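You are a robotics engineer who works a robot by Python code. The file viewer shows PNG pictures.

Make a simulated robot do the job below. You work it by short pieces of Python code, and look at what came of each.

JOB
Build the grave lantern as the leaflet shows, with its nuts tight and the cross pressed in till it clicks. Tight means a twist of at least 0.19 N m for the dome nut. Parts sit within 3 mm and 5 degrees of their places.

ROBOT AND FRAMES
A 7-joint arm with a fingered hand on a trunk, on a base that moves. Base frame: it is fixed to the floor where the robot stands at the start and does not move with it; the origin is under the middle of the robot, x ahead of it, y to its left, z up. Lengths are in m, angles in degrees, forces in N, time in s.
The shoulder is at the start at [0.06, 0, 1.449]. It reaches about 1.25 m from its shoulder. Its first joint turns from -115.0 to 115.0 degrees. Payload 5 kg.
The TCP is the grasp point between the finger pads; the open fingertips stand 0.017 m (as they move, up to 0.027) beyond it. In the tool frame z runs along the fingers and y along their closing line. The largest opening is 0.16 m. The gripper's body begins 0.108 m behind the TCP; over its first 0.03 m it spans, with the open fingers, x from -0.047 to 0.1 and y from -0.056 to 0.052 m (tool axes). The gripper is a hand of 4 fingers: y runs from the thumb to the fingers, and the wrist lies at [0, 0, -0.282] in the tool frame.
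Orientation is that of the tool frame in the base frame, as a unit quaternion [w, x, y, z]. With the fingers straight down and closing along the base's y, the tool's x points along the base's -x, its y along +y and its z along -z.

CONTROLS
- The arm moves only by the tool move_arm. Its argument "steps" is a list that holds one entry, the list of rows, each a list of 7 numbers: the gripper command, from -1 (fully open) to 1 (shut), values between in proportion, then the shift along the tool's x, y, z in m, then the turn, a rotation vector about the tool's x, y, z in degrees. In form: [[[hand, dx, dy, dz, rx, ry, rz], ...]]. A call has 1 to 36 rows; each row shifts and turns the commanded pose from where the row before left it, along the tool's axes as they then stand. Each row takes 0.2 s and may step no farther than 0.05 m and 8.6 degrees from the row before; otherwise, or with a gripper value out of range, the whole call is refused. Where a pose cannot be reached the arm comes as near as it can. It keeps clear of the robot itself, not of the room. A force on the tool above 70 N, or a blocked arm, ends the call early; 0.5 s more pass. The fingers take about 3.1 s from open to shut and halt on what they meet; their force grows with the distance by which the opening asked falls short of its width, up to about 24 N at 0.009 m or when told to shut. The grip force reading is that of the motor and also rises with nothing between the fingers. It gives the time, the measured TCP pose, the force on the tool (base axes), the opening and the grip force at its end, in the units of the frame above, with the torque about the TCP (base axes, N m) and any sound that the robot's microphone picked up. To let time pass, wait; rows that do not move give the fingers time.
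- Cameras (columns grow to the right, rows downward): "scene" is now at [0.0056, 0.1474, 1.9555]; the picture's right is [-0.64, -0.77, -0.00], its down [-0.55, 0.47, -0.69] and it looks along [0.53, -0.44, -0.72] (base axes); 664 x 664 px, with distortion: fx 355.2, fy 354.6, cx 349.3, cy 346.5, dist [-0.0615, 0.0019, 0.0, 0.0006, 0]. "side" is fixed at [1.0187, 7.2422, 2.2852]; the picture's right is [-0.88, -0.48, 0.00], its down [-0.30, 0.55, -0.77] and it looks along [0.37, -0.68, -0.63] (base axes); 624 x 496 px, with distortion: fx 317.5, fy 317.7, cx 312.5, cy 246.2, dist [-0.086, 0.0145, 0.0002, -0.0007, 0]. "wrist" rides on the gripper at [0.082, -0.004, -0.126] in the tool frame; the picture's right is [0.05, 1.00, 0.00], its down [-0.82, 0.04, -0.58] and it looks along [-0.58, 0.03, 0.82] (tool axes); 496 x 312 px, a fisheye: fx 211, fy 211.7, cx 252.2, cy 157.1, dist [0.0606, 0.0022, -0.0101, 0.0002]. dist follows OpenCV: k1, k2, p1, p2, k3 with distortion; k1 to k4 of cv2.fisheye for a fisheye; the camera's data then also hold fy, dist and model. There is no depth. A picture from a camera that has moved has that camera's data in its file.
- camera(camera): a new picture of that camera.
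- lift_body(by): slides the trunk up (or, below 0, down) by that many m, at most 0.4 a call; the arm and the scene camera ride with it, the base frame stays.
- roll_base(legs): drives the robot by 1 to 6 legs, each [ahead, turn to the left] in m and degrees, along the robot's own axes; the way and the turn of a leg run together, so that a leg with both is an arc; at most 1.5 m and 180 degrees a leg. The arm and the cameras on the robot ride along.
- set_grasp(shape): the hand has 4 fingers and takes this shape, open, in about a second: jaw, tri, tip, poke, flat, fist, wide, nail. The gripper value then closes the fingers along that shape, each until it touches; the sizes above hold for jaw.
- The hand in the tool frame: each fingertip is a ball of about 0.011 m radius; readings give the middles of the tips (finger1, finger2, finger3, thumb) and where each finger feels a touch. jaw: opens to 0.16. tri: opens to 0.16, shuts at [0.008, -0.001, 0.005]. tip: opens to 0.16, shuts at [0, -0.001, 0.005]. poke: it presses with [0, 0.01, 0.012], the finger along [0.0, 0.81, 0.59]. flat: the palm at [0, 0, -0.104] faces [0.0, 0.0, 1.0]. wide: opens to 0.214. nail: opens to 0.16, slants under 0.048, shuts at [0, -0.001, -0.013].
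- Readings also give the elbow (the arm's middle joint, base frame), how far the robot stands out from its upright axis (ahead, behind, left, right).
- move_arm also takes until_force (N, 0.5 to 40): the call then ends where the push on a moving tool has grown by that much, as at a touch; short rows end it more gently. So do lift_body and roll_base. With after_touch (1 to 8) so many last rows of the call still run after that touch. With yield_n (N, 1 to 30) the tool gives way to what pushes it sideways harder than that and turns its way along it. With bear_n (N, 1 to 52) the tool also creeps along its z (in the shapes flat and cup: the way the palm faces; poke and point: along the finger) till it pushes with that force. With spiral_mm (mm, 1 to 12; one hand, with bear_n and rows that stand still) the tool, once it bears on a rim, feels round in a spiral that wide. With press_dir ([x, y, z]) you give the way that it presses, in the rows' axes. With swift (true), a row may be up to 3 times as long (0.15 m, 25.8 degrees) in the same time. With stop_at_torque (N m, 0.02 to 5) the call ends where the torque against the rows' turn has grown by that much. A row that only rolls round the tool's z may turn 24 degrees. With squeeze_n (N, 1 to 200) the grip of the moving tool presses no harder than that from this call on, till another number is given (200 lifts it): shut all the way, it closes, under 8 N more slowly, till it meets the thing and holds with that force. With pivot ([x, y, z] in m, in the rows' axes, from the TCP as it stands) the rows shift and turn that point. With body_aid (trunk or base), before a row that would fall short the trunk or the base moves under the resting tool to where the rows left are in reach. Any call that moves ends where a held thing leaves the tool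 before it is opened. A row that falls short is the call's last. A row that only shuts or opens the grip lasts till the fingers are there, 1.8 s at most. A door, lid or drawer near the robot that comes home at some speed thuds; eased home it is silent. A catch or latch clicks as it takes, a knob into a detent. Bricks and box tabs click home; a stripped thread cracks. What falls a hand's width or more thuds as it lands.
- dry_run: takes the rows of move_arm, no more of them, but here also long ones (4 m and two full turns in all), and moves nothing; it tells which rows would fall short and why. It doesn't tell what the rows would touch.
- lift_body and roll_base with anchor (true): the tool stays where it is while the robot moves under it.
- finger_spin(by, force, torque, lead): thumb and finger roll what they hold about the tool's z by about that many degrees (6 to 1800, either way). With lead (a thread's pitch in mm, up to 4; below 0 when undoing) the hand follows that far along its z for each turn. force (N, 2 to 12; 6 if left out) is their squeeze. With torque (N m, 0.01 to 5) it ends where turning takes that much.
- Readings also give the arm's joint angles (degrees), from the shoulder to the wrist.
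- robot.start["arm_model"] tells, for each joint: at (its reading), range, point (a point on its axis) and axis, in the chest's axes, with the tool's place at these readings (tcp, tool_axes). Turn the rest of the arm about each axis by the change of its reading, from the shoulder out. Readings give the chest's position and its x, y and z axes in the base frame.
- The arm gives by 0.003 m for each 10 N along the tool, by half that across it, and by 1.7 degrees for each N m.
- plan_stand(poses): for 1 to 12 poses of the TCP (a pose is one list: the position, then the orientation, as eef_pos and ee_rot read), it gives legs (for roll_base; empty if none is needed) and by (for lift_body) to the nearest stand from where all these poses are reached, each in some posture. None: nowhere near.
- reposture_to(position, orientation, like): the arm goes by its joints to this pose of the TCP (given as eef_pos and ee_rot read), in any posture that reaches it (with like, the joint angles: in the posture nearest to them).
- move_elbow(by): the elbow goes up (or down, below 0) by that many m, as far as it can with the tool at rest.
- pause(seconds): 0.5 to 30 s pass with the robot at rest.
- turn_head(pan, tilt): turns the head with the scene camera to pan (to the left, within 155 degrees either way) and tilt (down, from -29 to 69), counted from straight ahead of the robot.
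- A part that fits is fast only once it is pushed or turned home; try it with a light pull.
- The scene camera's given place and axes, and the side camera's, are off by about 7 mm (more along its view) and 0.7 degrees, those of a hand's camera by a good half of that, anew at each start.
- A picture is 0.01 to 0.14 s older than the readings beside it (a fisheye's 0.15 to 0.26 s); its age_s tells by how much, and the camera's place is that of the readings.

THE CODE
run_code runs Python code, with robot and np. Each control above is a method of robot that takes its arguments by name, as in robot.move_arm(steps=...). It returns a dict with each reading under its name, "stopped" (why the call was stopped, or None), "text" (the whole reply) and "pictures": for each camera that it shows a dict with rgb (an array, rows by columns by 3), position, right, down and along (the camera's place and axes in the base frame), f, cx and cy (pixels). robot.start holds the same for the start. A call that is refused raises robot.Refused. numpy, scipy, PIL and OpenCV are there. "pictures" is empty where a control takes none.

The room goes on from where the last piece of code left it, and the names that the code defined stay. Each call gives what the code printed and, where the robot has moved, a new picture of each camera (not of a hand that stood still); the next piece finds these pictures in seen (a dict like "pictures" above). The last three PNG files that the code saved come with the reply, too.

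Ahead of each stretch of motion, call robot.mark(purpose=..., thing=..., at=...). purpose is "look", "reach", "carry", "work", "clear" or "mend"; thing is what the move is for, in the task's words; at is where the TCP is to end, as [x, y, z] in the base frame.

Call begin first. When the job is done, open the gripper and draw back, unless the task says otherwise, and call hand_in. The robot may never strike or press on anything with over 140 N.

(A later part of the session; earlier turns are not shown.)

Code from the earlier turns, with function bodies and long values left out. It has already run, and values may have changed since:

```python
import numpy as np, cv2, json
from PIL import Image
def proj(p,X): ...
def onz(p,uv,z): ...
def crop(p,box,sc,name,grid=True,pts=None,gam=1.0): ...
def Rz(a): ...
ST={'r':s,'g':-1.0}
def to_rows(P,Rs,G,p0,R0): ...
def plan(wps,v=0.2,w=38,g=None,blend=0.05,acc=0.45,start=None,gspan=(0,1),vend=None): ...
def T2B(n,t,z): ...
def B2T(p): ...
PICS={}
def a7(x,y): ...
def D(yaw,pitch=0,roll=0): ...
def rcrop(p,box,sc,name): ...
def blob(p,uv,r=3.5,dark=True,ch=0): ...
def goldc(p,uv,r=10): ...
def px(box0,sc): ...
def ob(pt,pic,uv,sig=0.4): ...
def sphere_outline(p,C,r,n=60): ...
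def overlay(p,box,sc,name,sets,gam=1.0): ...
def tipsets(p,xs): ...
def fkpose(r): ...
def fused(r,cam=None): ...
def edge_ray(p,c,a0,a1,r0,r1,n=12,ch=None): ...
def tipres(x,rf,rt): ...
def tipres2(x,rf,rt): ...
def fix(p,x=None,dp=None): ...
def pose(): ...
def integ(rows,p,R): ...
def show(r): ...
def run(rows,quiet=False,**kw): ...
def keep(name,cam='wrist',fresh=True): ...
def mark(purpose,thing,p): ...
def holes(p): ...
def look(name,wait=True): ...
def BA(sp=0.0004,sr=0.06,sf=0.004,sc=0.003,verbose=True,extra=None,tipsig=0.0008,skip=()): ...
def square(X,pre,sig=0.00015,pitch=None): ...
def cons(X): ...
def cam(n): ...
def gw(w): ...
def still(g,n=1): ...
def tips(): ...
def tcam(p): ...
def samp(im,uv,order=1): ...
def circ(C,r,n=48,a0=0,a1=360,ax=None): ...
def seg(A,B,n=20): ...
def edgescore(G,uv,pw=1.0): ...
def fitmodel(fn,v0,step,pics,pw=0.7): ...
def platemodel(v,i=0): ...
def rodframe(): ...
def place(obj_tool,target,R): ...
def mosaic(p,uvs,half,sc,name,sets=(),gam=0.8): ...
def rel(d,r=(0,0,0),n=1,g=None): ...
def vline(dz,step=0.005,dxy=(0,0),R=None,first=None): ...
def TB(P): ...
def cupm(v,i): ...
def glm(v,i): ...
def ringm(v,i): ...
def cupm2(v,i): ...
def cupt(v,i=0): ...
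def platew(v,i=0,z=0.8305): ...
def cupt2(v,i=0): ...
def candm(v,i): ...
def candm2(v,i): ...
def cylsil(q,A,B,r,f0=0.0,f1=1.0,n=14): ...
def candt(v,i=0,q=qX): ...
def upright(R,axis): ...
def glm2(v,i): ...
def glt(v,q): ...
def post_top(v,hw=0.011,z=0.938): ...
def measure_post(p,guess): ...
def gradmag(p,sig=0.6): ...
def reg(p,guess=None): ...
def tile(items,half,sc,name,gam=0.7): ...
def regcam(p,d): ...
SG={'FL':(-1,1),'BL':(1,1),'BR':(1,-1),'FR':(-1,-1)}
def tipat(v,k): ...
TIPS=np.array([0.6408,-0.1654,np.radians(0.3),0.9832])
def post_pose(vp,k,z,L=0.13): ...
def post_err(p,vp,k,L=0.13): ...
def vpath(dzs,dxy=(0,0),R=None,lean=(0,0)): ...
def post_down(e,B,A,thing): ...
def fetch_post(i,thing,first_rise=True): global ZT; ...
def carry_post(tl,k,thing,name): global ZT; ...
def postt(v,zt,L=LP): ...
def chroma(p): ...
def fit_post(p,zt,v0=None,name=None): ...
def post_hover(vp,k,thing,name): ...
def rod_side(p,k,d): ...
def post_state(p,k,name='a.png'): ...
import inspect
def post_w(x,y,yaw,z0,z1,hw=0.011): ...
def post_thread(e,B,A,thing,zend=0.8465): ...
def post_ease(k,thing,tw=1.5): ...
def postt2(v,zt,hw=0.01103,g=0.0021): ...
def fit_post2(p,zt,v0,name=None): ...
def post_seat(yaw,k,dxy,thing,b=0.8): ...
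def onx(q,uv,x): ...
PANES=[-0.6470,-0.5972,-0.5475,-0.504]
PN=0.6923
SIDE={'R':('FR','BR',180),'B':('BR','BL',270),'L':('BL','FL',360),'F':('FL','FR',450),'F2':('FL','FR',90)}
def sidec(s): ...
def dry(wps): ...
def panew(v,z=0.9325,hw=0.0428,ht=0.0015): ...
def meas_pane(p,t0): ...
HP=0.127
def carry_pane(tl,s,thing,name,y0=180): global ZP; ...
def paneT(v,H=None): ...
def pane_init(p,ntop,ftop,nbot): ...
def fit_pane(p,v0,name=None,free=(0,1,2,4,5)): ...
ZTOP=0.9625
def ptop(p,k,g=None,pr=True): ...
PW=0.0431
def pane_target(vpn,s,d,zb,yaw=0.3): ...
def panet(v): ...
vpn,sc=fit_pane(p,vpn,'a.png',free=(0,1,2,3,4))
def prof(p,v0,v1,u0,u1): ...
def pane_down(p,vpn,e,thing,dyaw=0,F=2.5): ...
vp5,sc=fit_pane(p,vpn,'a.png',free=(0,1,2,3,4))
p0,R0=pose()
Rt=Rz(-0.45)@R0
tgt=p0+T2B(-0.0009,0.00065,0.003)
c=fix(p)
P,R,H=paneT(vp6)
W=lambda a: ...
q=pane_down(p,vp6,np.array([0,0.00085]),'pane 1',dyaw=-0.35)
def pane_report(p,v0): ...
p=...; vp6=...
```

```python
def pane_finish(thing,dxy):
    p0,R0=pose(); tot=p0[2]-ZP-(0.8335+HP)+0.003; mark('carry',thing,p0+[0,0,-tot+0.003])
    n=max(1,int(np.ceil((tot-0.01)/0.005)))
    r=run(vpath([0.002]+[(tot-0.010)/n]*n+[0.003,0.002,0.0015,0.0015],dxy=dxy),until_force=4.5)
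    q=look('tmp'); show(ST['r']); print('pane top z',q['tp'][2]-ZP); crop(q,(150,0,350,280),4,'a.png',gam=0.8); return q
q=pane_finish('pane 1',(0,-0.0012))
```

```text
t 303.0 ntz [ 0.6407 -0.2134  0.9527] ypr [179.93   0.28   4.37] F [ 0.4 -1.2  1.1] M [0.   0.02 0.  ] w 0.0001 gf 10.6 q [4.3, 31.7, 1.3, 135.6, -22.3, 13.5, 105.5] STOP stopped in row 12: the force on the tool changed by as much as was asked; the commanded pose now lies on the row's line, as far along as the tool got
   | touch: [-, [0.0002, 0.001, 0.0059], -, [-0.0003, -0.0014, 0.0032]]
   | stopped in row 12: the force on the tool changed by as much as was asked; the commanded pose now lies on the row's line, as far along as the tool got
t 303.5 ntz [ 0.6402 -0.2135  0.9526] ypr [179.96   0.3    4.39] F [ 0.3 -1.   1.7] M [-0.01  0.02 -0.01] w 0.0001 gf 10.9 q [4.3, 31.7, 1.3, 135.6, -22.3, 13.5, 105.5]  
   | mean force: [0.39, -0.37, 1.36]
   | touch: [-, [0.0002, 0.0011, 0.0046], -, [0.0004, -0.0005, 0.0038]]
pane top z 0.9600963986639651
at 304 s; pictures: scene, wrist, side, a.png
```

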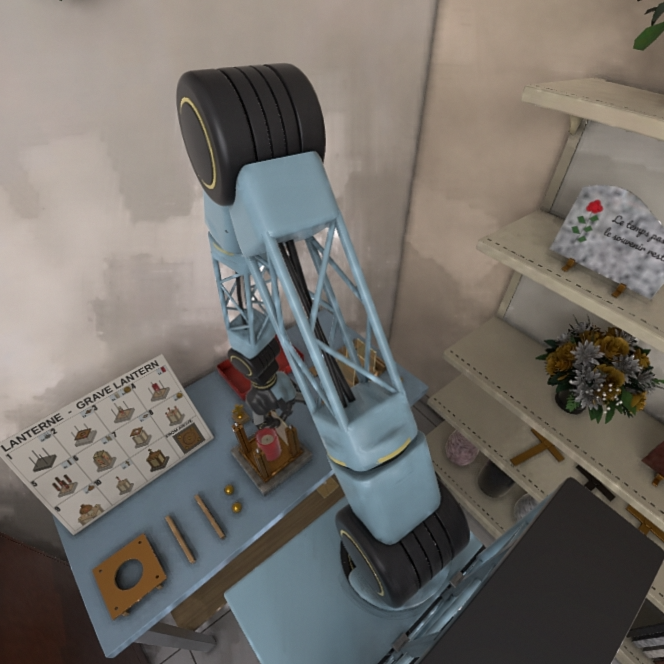

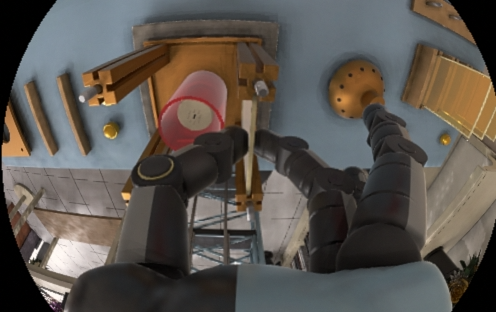

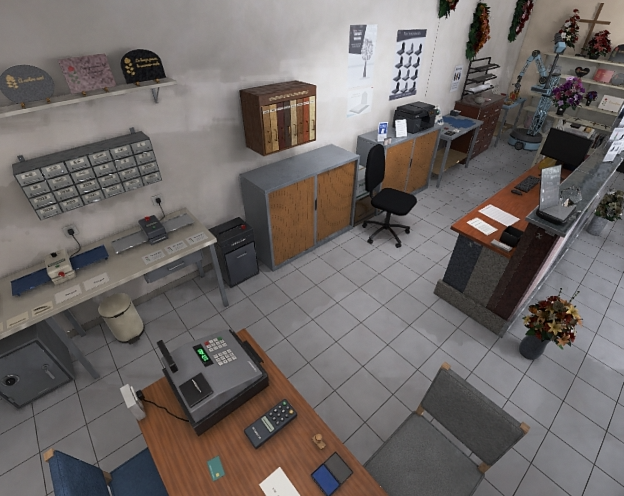

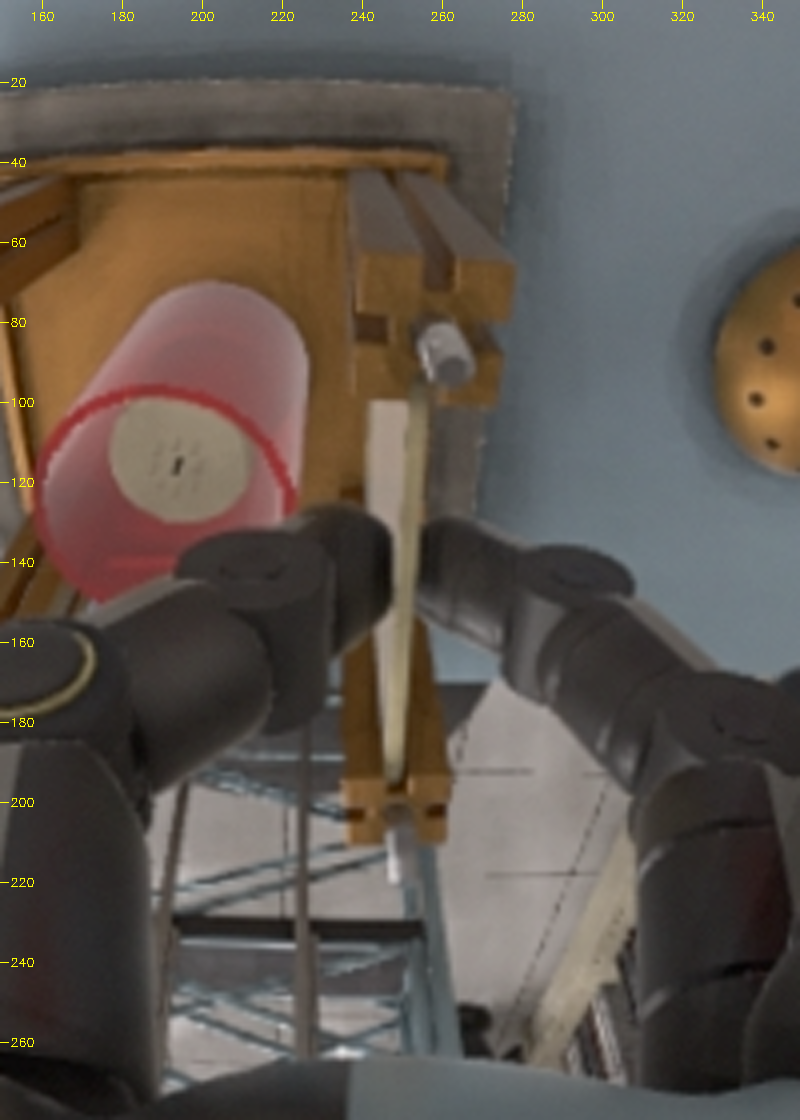

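```python
PICS['R1']=q; VPN=vp6.copy()
def fetch_pane(i,thing,prev,yaw=180):
    p0,R0=pose(); mark('clear',prev,p0)
    run(still(gw(0.016)))
    p0,R0=pose(); pf=T2B(PN,PANES[i],0.962); Rg=D(yaw+0.2)
    mark('reach',thing,pf)
    run(plan([([p0[0],p0[1],1.024],None),(pf+[0,0,0.05]+T2B(-0.005,0.02,0),Rg),(pf,Rg)],v=0.22,acc=0.3,blend=[0.018,0.04],g=gw(0.016 if i<2 else 0.013)))
    p=look('tmp'); v,sc=meas_pane(p,PANES[i])
    c=fix(p); overlay(p,(160,30,310,220),5,'b.png',[np.vstack([proj(c,l) for l in panew([PN,v[0],v[1]])])],gam=0.8)
    if sc<0.2 or abs(v[0]-PANES[i])>0.003: print('NOT AS EXPECTED'); return None
    Rg=D(yaw+np.degrees(v[1])); pg=place([0,0.0,0.005],T2B(PN,v[0],0.9205),Rg)
    mark('reach',thing,pg)
    run(plan([(pg+[0,0,0.02],Rg),(pg,Rg)],v=0.1,acc=0.2))
    p=look('tmp'); v,sc=meas_pane(p,v[0]); tl=p['tR'].T@(T2B(PN,v[0],0.9325)-p['tp']); print(tl)
    c=fix(p); overlay(p,(160,30,310,220),5,'a.png',[np.vstack([proj(c,l) for l in panew([PN,v[0],v[1]])])],gam=0.8)
    return tl
tl=fetch_pane(1,'pane 2','pane 1')
```

```text
t 305.2 ntz [ 0.6404 -0.2132  0.9524] ypr [179.95   0.29   4.38] F [-0.  -0.5 -0.4] M [-0.01 -0.03 -0.01] w 0.0166 gf 0.1 q [4.2, 31.8, 1.3, 135.6, -22.3, 13.4, 105.6]  
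   | mean force: [-0.11, 0.02, 0.81]
t 308.9 ntz [ 0.6929 -0.5981  0.9599] ypr [-179.68    0.23   -0.12] F [-0.6  0.2  0.7] M [ 0.02 -0.   -0.02] w 0.0163 gf 0.0 q [49.2, 44.7, 12.7, 102.4, -15.7, 34.9, 59.5]  
pane t -0.5974 yaw 0.12 0.287
t 310.8 ntz [ 0.6924 -0.5967  0.9258] ypr [-179.78    0.06   -0.05] F [-0.1 -0.1  0.3] M [ 0.02 -0.    0.01] w 0.0163 gf 0.0 q [48.1, 47.5, 11.3, 102.4, -16.0, 31.8, 60.0]  
pane t -0.5968 yaw -0.03 0.368
[ 0.0003  0.0015 -0.0075]
at 311 s; pictures: scene, wrist, side, b.png, a.png
```

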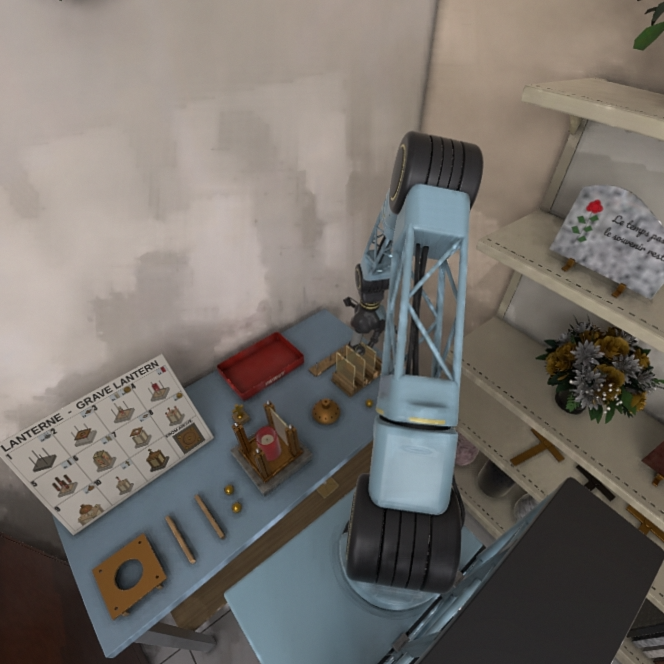

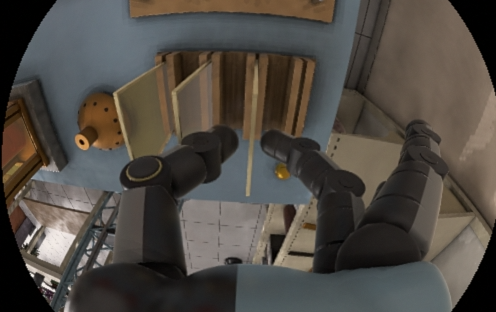

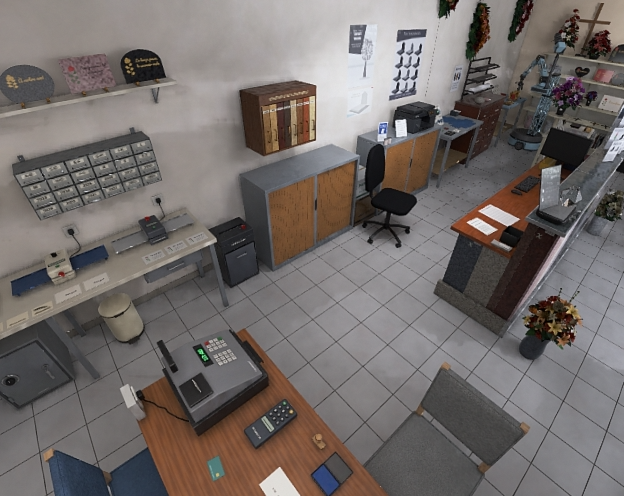

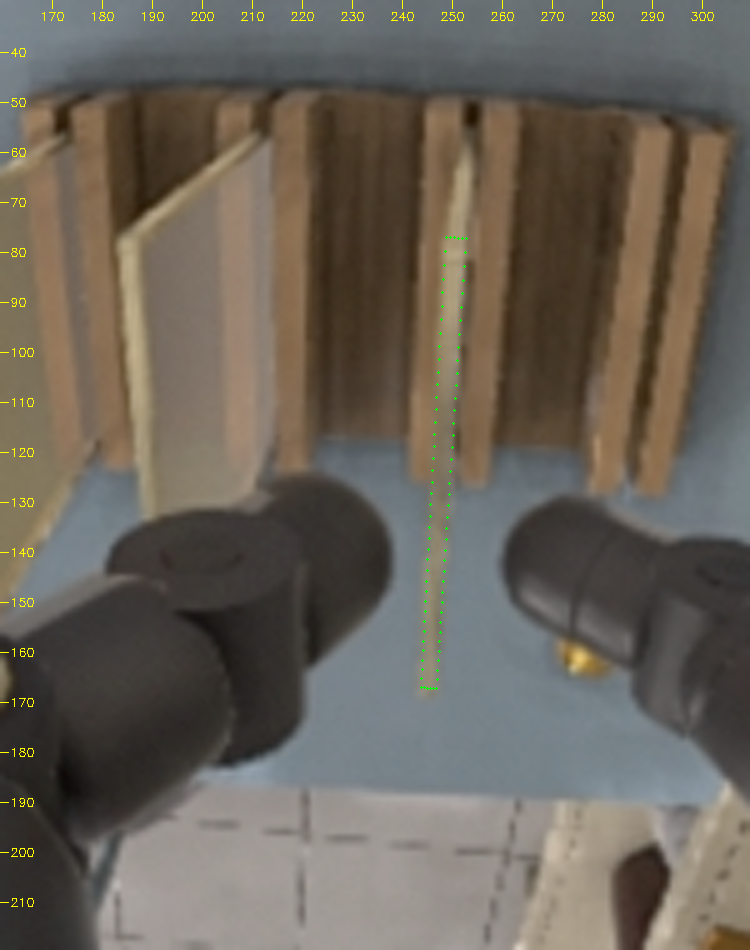

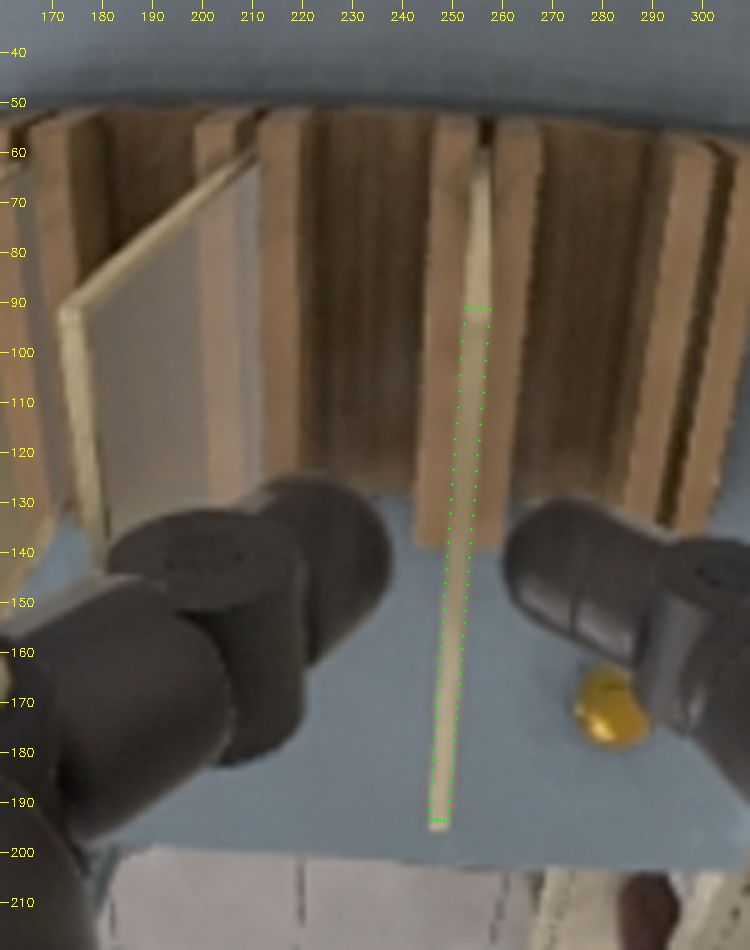

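```python
def carry_pane(tl,s,thing,name):
    global ZP
    ZP=tl[2]
    rows=rel([0,tl[1]-0.0005,0],g=gw(0.009)) if abs(tl[1]-0.0005)>0.0012 else []
    run(rows+still(1.0),squeeze_n=11)
    if 'touch' not in ST['r']['text']: print('NO GRIP'); return None
    p0,R0=pose(); ph,Rt=pane_target(VPN,s,(-0.0005,0.0005),0.993)
    mark('carry',thing,ph)
    run(plan([(p0+[0,0,0.2],None),(ph+[0,0,0.009]+T2B(0,-0.03,0),Rt),(ph,Rt)],v=0.18,acc=0.25,blend=[0.06,0.02]))
    return look(name)
p=carry_pane(tl,'B','pane 2','Q7')
vpn,sc=fit_pane(p,VPN,'a.png',free=(0,1,2,3,4))
def tops(p,ks,name='b.png'):
    c=fix(p); vs={k:ptop(p,k) for k in ks}
    overlay(p,(150,20,280,140),8,name,[np.vstack([proj(c,l) for k in vs for l in post_top([*vs[k],ZTOP])[1:]]),np.vstack([proj(c,circ(TB(tipat(TIPS,k)),.0018,16)) for k in SG])],gam=0.8); return vs
vs=tops(p,('BL','FL','FR')); print(reg(p))
P,R,H=paneT(vpn); W=lambda a:B2T(p['tp']+p['tR']@a); print(W(P(PW,0,H)),W(P(-PW,0,H)))
```

```text
t 313.0 ntz [ 0.6922 -0.5952  0.9248] ypr [-179.75    0.03   -0.14] F [ 0.2 -0.6 -0.3] M [-0.02 -0.02 -0.06] w 0.0008 gf 11.1 q [48.2, 47.6, 11.4, 102.4, -15.8, 31.7, 60.0]  
   | mean force: [0.02, -0.2, 0.21]
   | touch: [-, [-0.0004, 0.0022, 0.0055], -, [0.0002, -0.0013, 0.0024]]
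t 317.9 ntz [ 0.6904 -0.1639  1.1126] ypr [-89.69  -0.25   4.6 ] F [ 0.1  0.3 -1. ] M [-0.01 -0.01  0.06] w 0.0005 gf 11.2 q [37.4, 18.6, 42.7, 130.6, -23.1, 32.8, 19.2]  
   | touch: [-, [0.0002, 0.0018, 0.005], -, [-0.0005, -0.0014, 0.0044]]
pane [ -1.75   2.26   4.68   0.18  -0.   127.  ] near/far bottom [ 41.75  -8.11 118.93] [-44.45  -8.12 119.2 ] 0.543
BL [-0.71 -0.24] 0.3 0.22
FL [-0.41 -0.6 ] 0.7 0.335
FR [-0.18  0.75] 1.41 0.287
(array([-0.0024,  0.0006]), np.float64(0.25437985508232736))
[ 0.6928 -0.1215  0.994 ] [ 0.6933 -0.2077  0.9932]
at 318 s; pictures: scene, wrist, side, a.png, b.png
```

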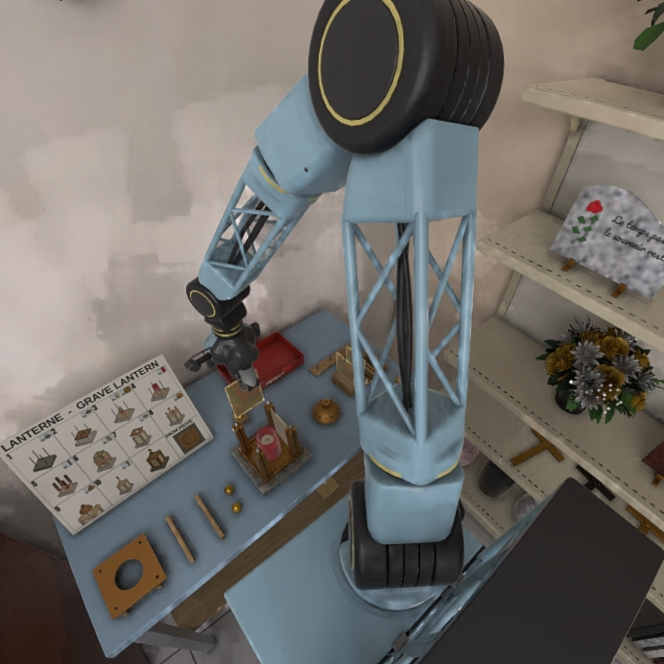

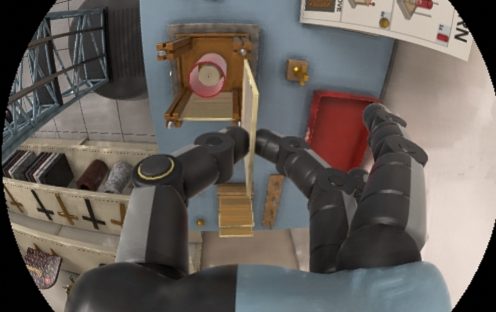

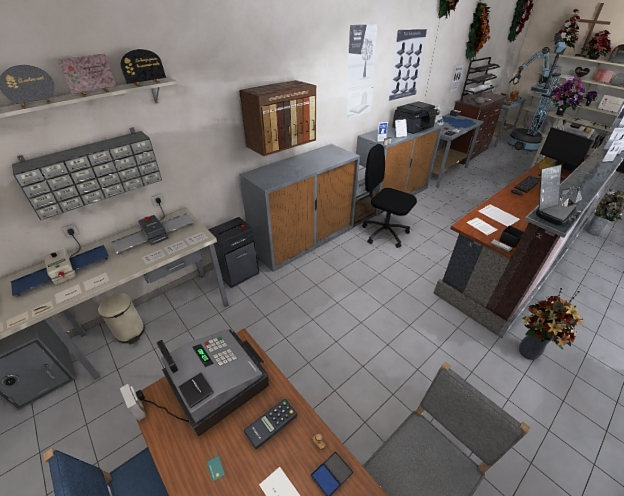

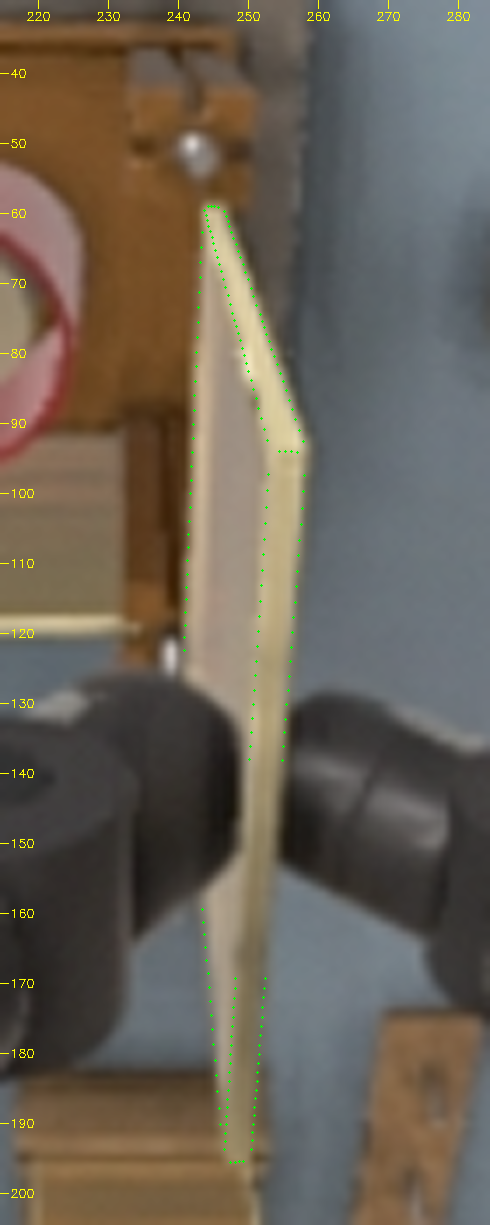

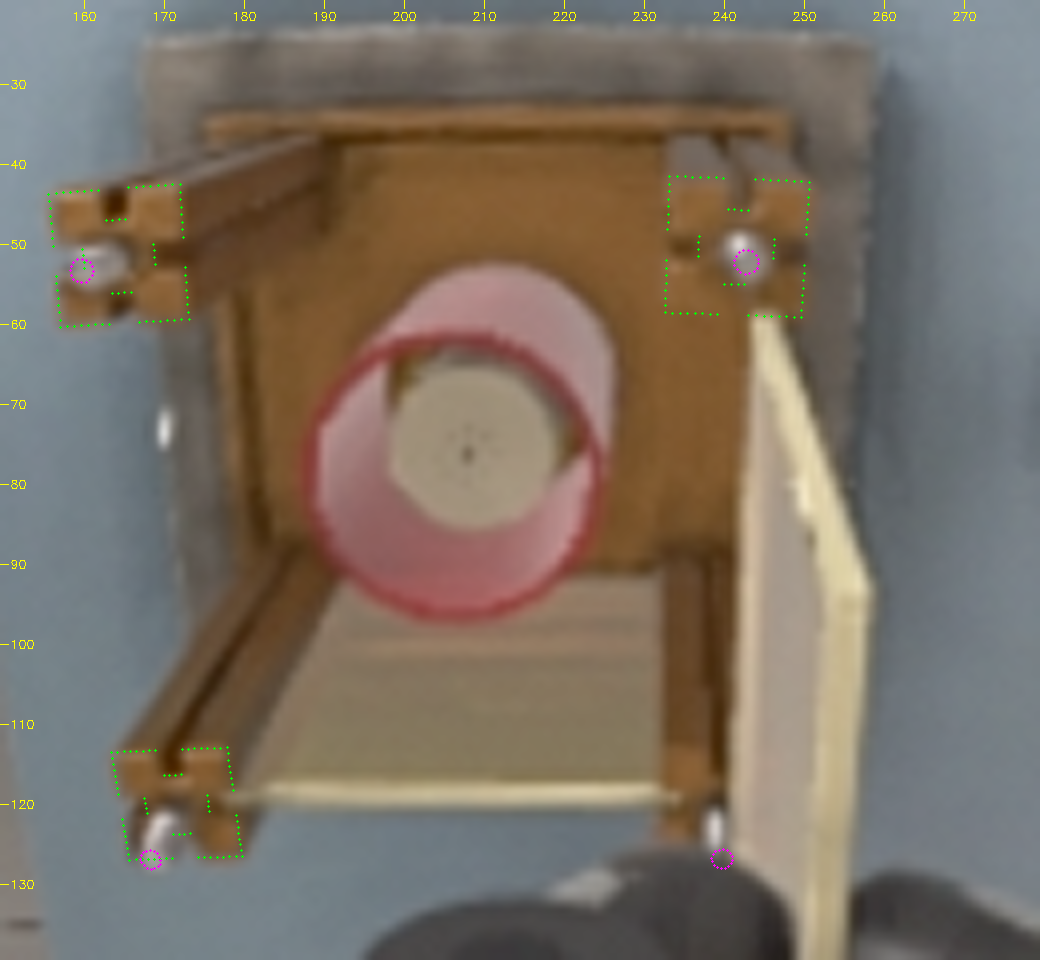

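```python
def side_frame(s):
    a,b,y=SIDE[s]; far,near=tipat(TIPS,a)[:2],tipat(TIPS,b)[:2]; ux=(near-far)/np.linalg.norm(near-far); uy=np.array([ux[1],-ux[0]])
    return far,near,ux,uy
def groove_meas(p,s,name='b.png',pr=True):
    far,near,ux,uy=side_frame(s); c=fix(p); hw=0.0111; g=0.0021
    def Q(o,x,y,z): return TB([*(o+x*ux+y*uy),z])
    def nearm(v):
        o=near+v[0]*ux+v[1]*uy; L=[]
        for sx in(1,-1):
            for sy in(1,-1):
                L.append(seg(Q(o,sx*.003,sy*hw,ZTOP),Q(o,sx*.010,sy*hw,ZTOP),8))
                L.append(seg(Q(o,sx*hw,sy*.004,ZTOP),Q(o,sx*hw,sy*.010,ZTOP),8))
                L.append(seg(Q(o,sx*g,sy*.007,ZTOP),Q(o,sx*g,sy*.010,ZTOP),4))
        L+=[seg(Q(o,.007,sy*g,ZTOP),Q(o,.0105,sy*g,ZTOP),4) for sy in(1,-1,1,-1)]
        return L
    def farm(v):
        o=far+v[0]*ux+v[1]*uy
        return [seg(Q(o,hw,-hw,ZTOP-.002),Q(o,hw,-hw,ZTOP-.04),12),seg(Q(o,hw,-g,ZTOP-.002),Q(o,hw,-g,ZTOP-.04),12),seg(Q(o,hw,-hw*.9,ZTOP),Q(o,hw,-.003,ZTOP),8),seg(Q(o,hw*.9,-hw,ZTOP),Q(o,.003,-hw,ZTOP),8)]
    qc=chroma(c); out=[]
    for m in(nearm,farm):
        G=gradmag(c); G2=gradmag(qc); gs=np.arange(-0.003,0.0031,0.0005)
        S=np.array([[np.mean([edgescore(G,proj(c,l),0.7)+edgescore(G2,proj(c,l),0.7) for l in m([a,b])]) for b in gs] for a in gs])
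        S=S-(gs[:,None]**2+gs[None]**2)*2e3
        i,j=np.unravel_index(S.argmax(),S.shape); v,sc=fitmodel(lambda v,i:m(v),[gs[i],gs[j]],[.0002,.0002],[c,qc]); out.append(v)
        if pr: print(m.__name__,(v*1e3).round(2),round(sc,3))
    if name: overlay(p,(222,30,272,135),11,name,[np.vstack([proj(c,l) for l in nearm(out[0])+farm(out[1])])],gam=0.8)
    return out
def pane_err(p,vpn,s,gm):
    far,near,ux,uy=side_frame(s); P,R,H=paneT(vpn); W=lambda a:B2T(p['tp']+p['tR']@a); Bn,Bf=W(P(PW,0,H)),W(P(-PW,0,H))
    en=gm[0][1]-(Bn[:2]-near)@uy; ef=gm[1][1]-(Bf[:2]-far)@uy; ex=(gm[0][0]+gm[1][0])/2-((Bn+Bf)[:2]/2-(far+near)/2)@ux
    dyaw=-np.degrees((en-ef)/(2*PW)); e=ex*ux+(en+ef)/2*uy
    print('err mm: near',round(en*1e3,2),'far',round(ef*1e3,2),'along',round(ex*1e3,2),'dyaw',round(dyaw,2),'z',Bn[2].round(4),Bf[2].round(4),'e',(e*1e3).round(2)); return e,dyaw,(Bn+Bf)/2
for nm,vv in(('Q4',vp6),('Q5',vp5),('Q6',vp6)):
    zp=ZP; ZP=-0.0074; vv,_=fit_pane(PICS[nm],vv,None,free=(0,1,2,3,4)); gm=groove_meas(PICS[nm],'R','c.png'); pane_err(PICS[nm],vv,'R',gm); ZP=zp
gm=groove_meas(p,'B'); e,dyaw,Bm=pane_err(p,vpn,'B',gm)
```

```text
pane [ -0.67   1.79   4.37  -0.34   0.32 127.  ] near/far bottom [ 41.71  -7.66 119.49] [-44.49  -8.13 118.97] 0.505
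nearm [-1.33 -0.81] 0.327
farm [-0.38 -0.74] 0.441
err mm: near 1.68 far 1.92 along 0.02 dyaw 0.16 z 0.9683 0.9688 e [ 0.03 -1.8 ]
pane [ -1.17   1.92   4.35  -0.11   0.54 127.  ] near/far bottom [ 41.73  -7.32 119.33] [-44.47  -8.12 119.13] 0.467
nearm [-1.55 -1.  ] 0.345
farm [-0.27 -0.58] 0.354
err mm: near -0.4 far 0.46 along 0.36 dyaw 0.57 z 0.9614 0.9616 e [ 0.36 -0.03]
pane [ -0.69   1.49   4.48  -0.37   0.1  127.  ] near/far bottom [ 41.61  -8.35 119.49] [-44.59  -8.48 118.93] 0.494
nearm [-1.08 -0.7 ] 0.349
farm [-0.18 -0.33] 0.38
err mm: near -0.3 far -0.06 along 1.2 dyaw 0.16 z 0.9647 0.9656 e [1.2  0.19]
nearm [-0.53 -0.13] 0.301
farm [0.58 0.34] 0.306
err mm: near -2.38 far -1.92 along -0.48 dyaw 0.3 z 0.994 0.9932 e [-2.15 -0.49]
at 318 s; pictures: c.png, b.png
```

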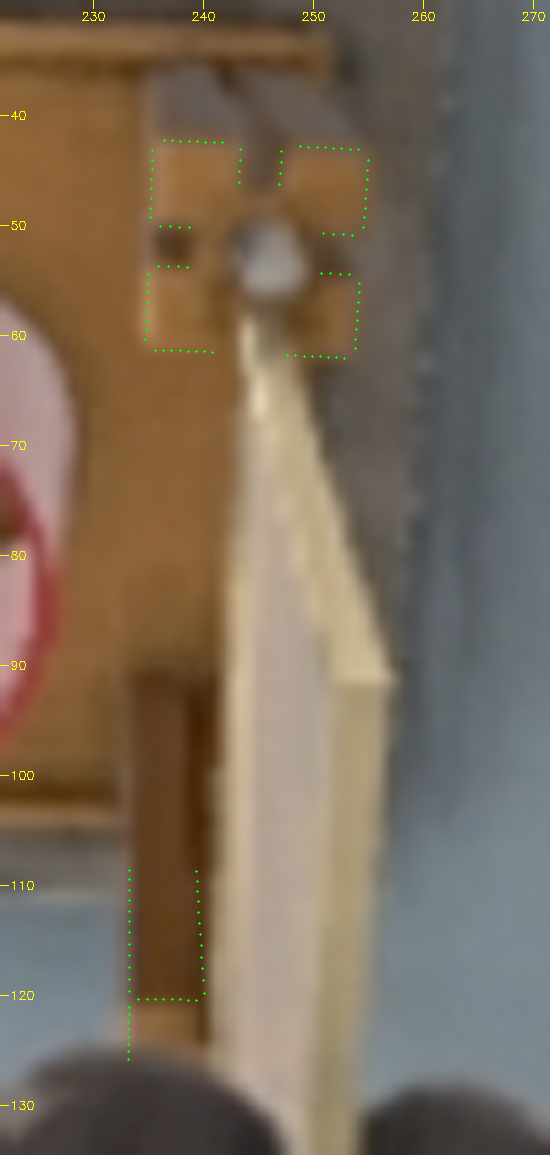

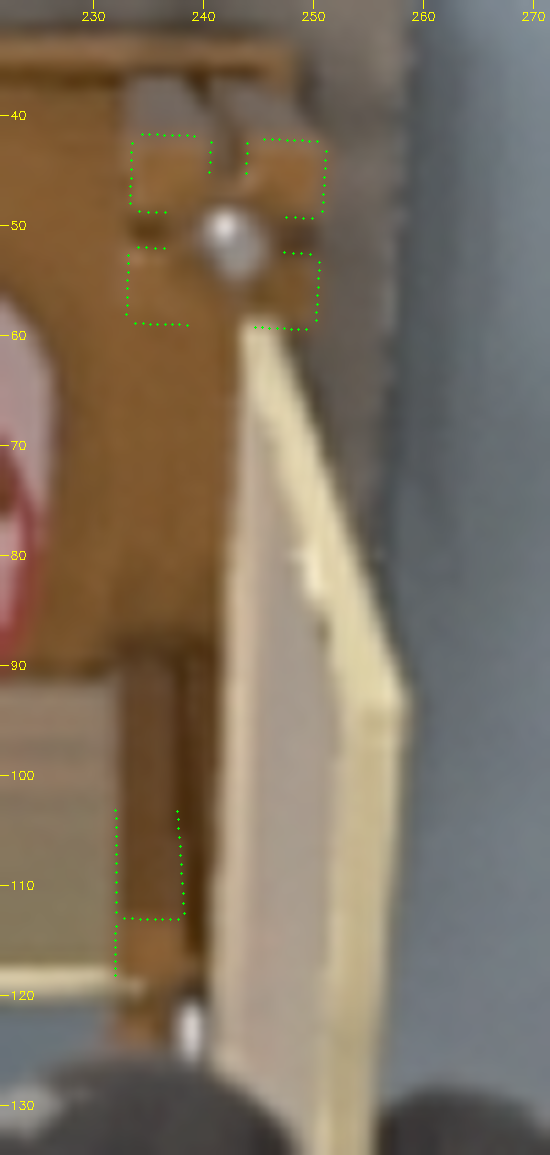

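```python
src=inspect.getsource(groove_meas).replace("name='b.png',pr=True):","name='b.png',pr=True,close=False):").replace("seg(Q(o,hw,-g,ZTOP-.002),Q(o,hw,-g,ZTOP-.04),12),","seg(Q(o,hw,-(hw if close else g),ZTOP-.002),Q(o,hw,-(hw if close else g),ZTOP-.04),12),")
exec(src)
for nm,vv in(('Q4',vp6),('Q5',vp5),('Q6',vp6)):
    zp=ZP; ZP=-0.0074; vv,_=fit_pane(PICS[nm],vv,None,free=(0,1,2,3,4)); g_=groove_meas(PICS[nm],'R',None,close=True); pane_err(PICS[nm],vv,'R',g_); ZP=zp
print('---'); g_=groove_meas(p,'B',None,close=True)
def pane_hover(p,vpn,s,gm,thing,name):
    far,near,ux,uy=side_frame(s); d=(gm[0][0]+gm[1][0])/2*ux+((gm[0][1]+gm[1][1])/2-0.0002)*uy
    yaw=0.3-np.degrees((gm[0][1]-gm[1][1])/0.1)*0.6
    pt,Rt=pane_target(vpn,s,d,ZTOP+0.0035,yaw); mark('carry',thing,pt)
    run(plan([(pt+[0,0,0.016],Rt),(pt,Rt)],v=0.05,acc=0.08,w=8,blend=0.008))
    q=look(name); v,sc=fit_pane(q,vpn,'a.png',free=(0,1,2,3,4)); g2=groove_meas(q,s,'b.png',close=True); e,dy,Bm=pane_err(q,v,s,g2)
    crop(q,(228,36,264,72),14,'t1.png',gam=0.8); crop(q,(226,95,262,131),14,'t2.png',gam=0.8)
    Image.fromarray(np.hstack([np.array(Image.open(f)) for f in('t1.png','t2.png')])).save('c.png')
    for f in('a.png','b.png','c.png'): Image.open(f).copy().save(f)
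    return q,v,g2,e,dy
p,vpn,g2,e,dy=pane_hover(p,vpn,'B',gm,'pane 2','Q8')
```

```text
pane [ -0.67   1.79   4.37  -0.34   0.32 127.  ] near/far bottom [ 41.71  -7.66 119.49] [-44.49  -8.13 118.97] 0.505
nearm [-1.33 -0.81] 0.327
farm [-0.4  -0.73] 0.487
err mm: near 1.68 far 1.93 along 0.01 dyaw 0.16 z 0.9683 0.9688 e [ 0.02 -1.81]
pane [ -1.17   1.92   4.35  -0.11   0.54 127.  ] near/far bottom [ 41.73  -7.32 119.33] [-44.47  -8.12 119.13] 0.467
nearm [-1.55 -1.  ] 0.345
farm [-0.33 -1.69] 0.399
err mm: near -0.4 far -0.65 along 0.33 dyaw -0.17 z 0.9614 0.9616 e [0.32 0.53]
pane [ -0.69   1.49   4.48  -0.37   0.1  127.  ] near/far bottom [ 41.61  -8.35 119.49] [-44.59  -8.48 118.93] 0.494
nearm [-1.08 -0.7 ] 0.349
farm [-0.77 -0.62] 0.466
err mm: near -0.3 far -0.36 along 0.91 dyaw -0.04 z 0.9647 0.9656 e [0.91 0.33]
---
nearm [-0.53 -0.13] 0.301
farm [0.6  0.34] 0.336
t 320.1 ntz [ 0.6883 -0.1642  1.0847] ypr [-89.84  -0.05   4.33] F [ 0.   0.  -0.8] M [ 0.   -0.01 -0.01] w 0.0005 gf 11.1 q [34.9, 21.5, 40.3, 131.5, -27.9, 30.3, 23.8]  
   | touch: [-, [-0.0001, 0.0018, 0.005], -, [-0.0006, -0.0011, 0.0038]]
pane [ -1.77   2.38   4.7    0.17  -0.04 127.  ] near/far bottom [ 41.71  -8.05 118.93] [-44.49  -8.   119.19] 0.546
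nearm [-0.35 -0.55] 0.281
farm [ 0.81 -0.78] 0.272
err mm: near 0.78 far 0.59 along 0.14 dyaw -0.12 z 0.966 0.9657 e [0.69 0.15]
at 321 s; pictures: scene, wrist, side, a.png, b.png, c.png
```

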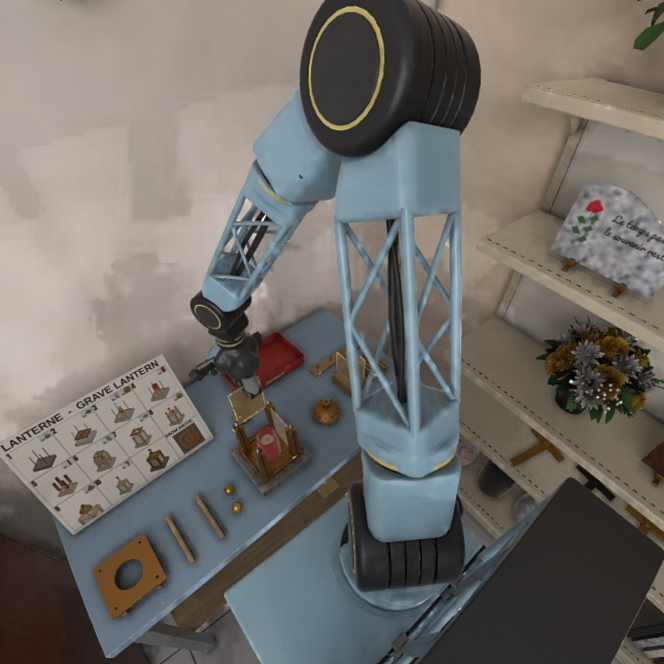

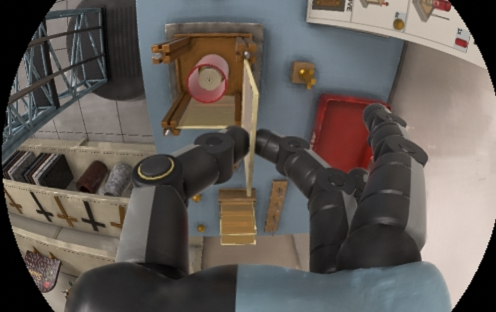

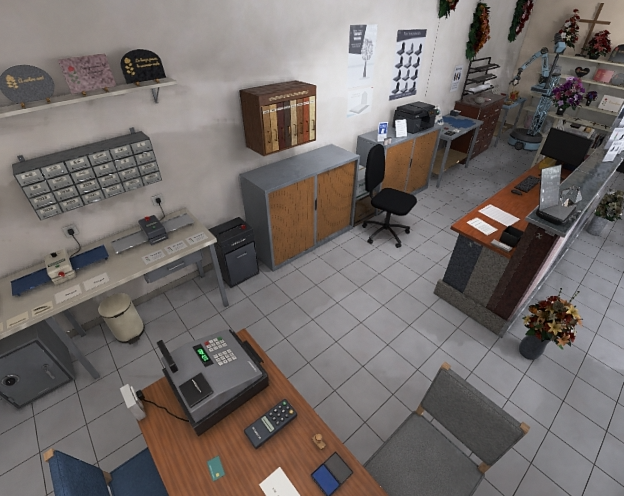

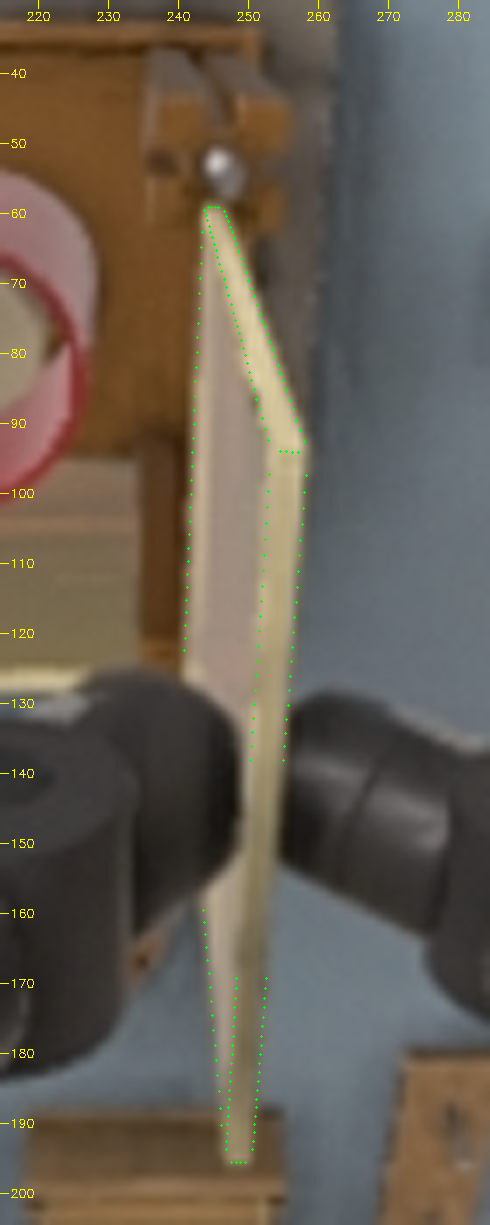

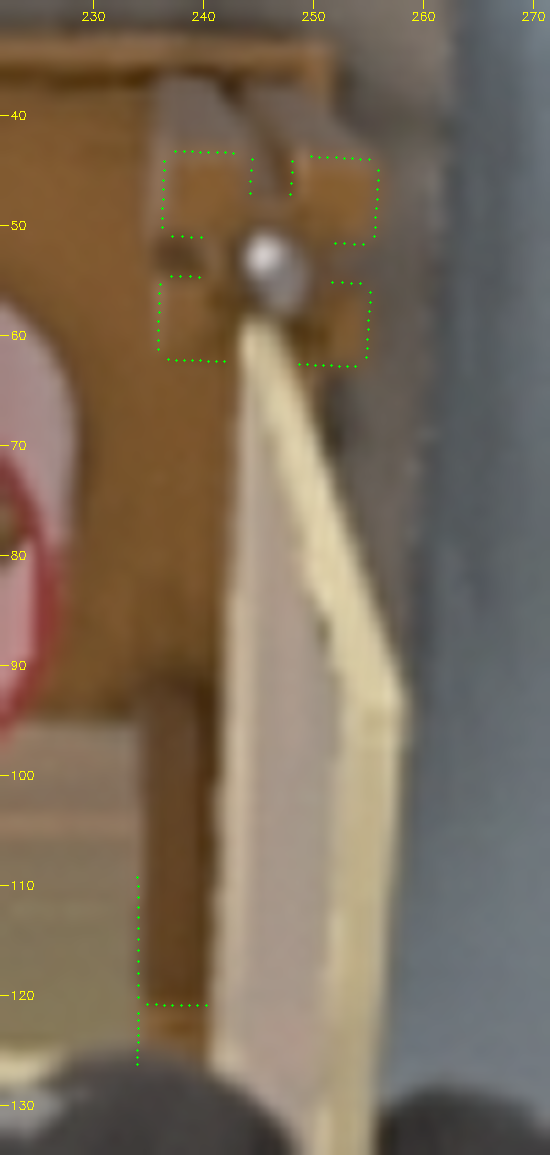

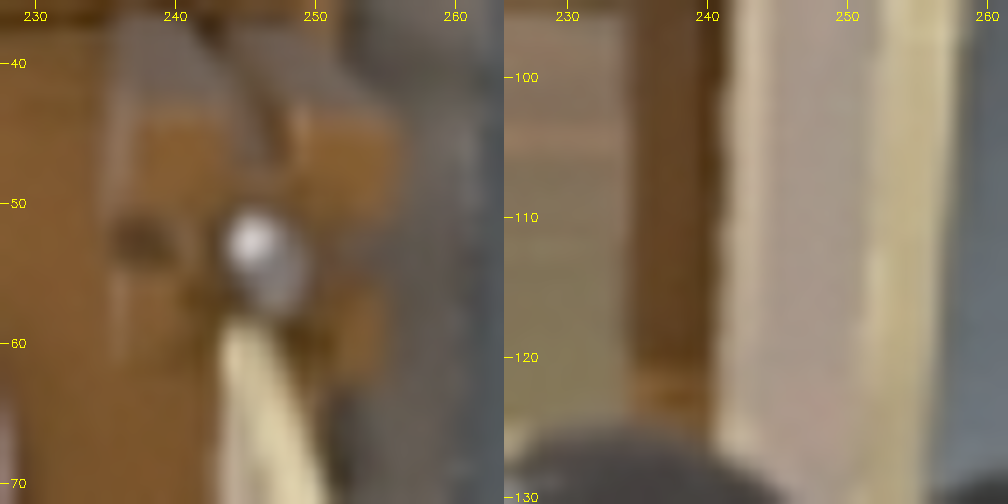

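```python
def pane_down(p,vpn,e,thing,s,dyaw=0,F=2.5):
    far,near,ux,uy=side_frame(s)
    P,R,H=paneT(vpn); W=lambda a:B2T(p['tp']+p['tR']@a); Bm=W(P(0,0,H)); Tm=W(P(0,0,0)); tot=Bm[2]-0.8335+0.003
    p0,R0=pose(); mark('carry',thing,p0+[0,0,-tot+0.003])
    first=[0.0003,0.0007,0.0015,0.002,0.002,0.002,0.002,0.003,0.004]; rest=tot-sum(first)-0.008
    r=run(vpath(first+[rest/23]*23+[0.003,0.002,0.0015,0.0015],dxy=e,R=Rz(dyaw)@R0,lean=-(Tm-Bm)[:2]*0.9+uy*0.0008),until_force=F)
    q=look('tmp'); show(ST['r']); print('pane top z',q['tp'][2]-ZP); return q
def pane_check(q,vpn,s):
    v,sc=fit_pane(q,vpn,'a.png',free=(0,1,2,3,4)); g2=groove_meas(q,s,'b.png',close=True); e,dy,Bm=pane_err(q,v,s,g2)
    crop(q,(228,36,264,72),14,'t1.png',gam=0.8); crop(q,(226,95,262,131),14,'t2.png',gam=0.8)
    Image.fromarray(np.hstack([np.array(Image.open(f)) for f in('t1.png','t2.png')])).save('c.png')
    for f in('a.png','b.png','c.png'): Image.open(f).copy().save(f)
    return v
q=pane_down(p,vpn,np.array([0.00035,-0.0006]),'pane 2','B',F=3)
if q['tp'][2]>1.05: p=q; vpn=pane_check(p,vpn,'B')
else: crop(q,(150,0,350,280),4,'a.png',gam=0.8)
```

```text
t 328.4 ntz [ 0.689  -0.1645  0.9524] ypr [-89.74   0.37   4.78] F [ 0.4  0.5 -0.1] M [ 0.01  0.04 -0.01] w 0.001 gf 11.2 q [15.6, 34.3, 18.5, 132.7, -47.5, 14.0, 42.3] STOP stopped in row 36: the force on the tool changed by as much as was asked; the commanded pose now lies on the row's line, as far along as the tool got
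   | touch: [-, [-0.0004, 0.0024, 0.0042], -, [0.0003, -0.0008, 0.0039]]
   | stopped in row 36: the force on the tool changed by as much as was asked; the commanded pose now lies on the row's line, as far along as the tool got
t 328.9 ntz [ 0.6891 -0.1644  0.9524] ypr [-89.73   0.34   4.77] F [ 0.6  0.4 -0.6] M [-0.01  0.01  0.  ] w 0.001 gf 11.0 q [15.6, 34.3, 18.5, 132.7, -47.5, 14.0, 42.3]  
   | mean force: [-0.4, 0.14, -0.94]
   | touch: [-, [0.0, 0.0016, 0.0058], -, [-0.0001, -0.0011, 0.0041]]
pane top z 0.9599036681632117
at 329 s; pictures: scene, wrist, side, a.png
```

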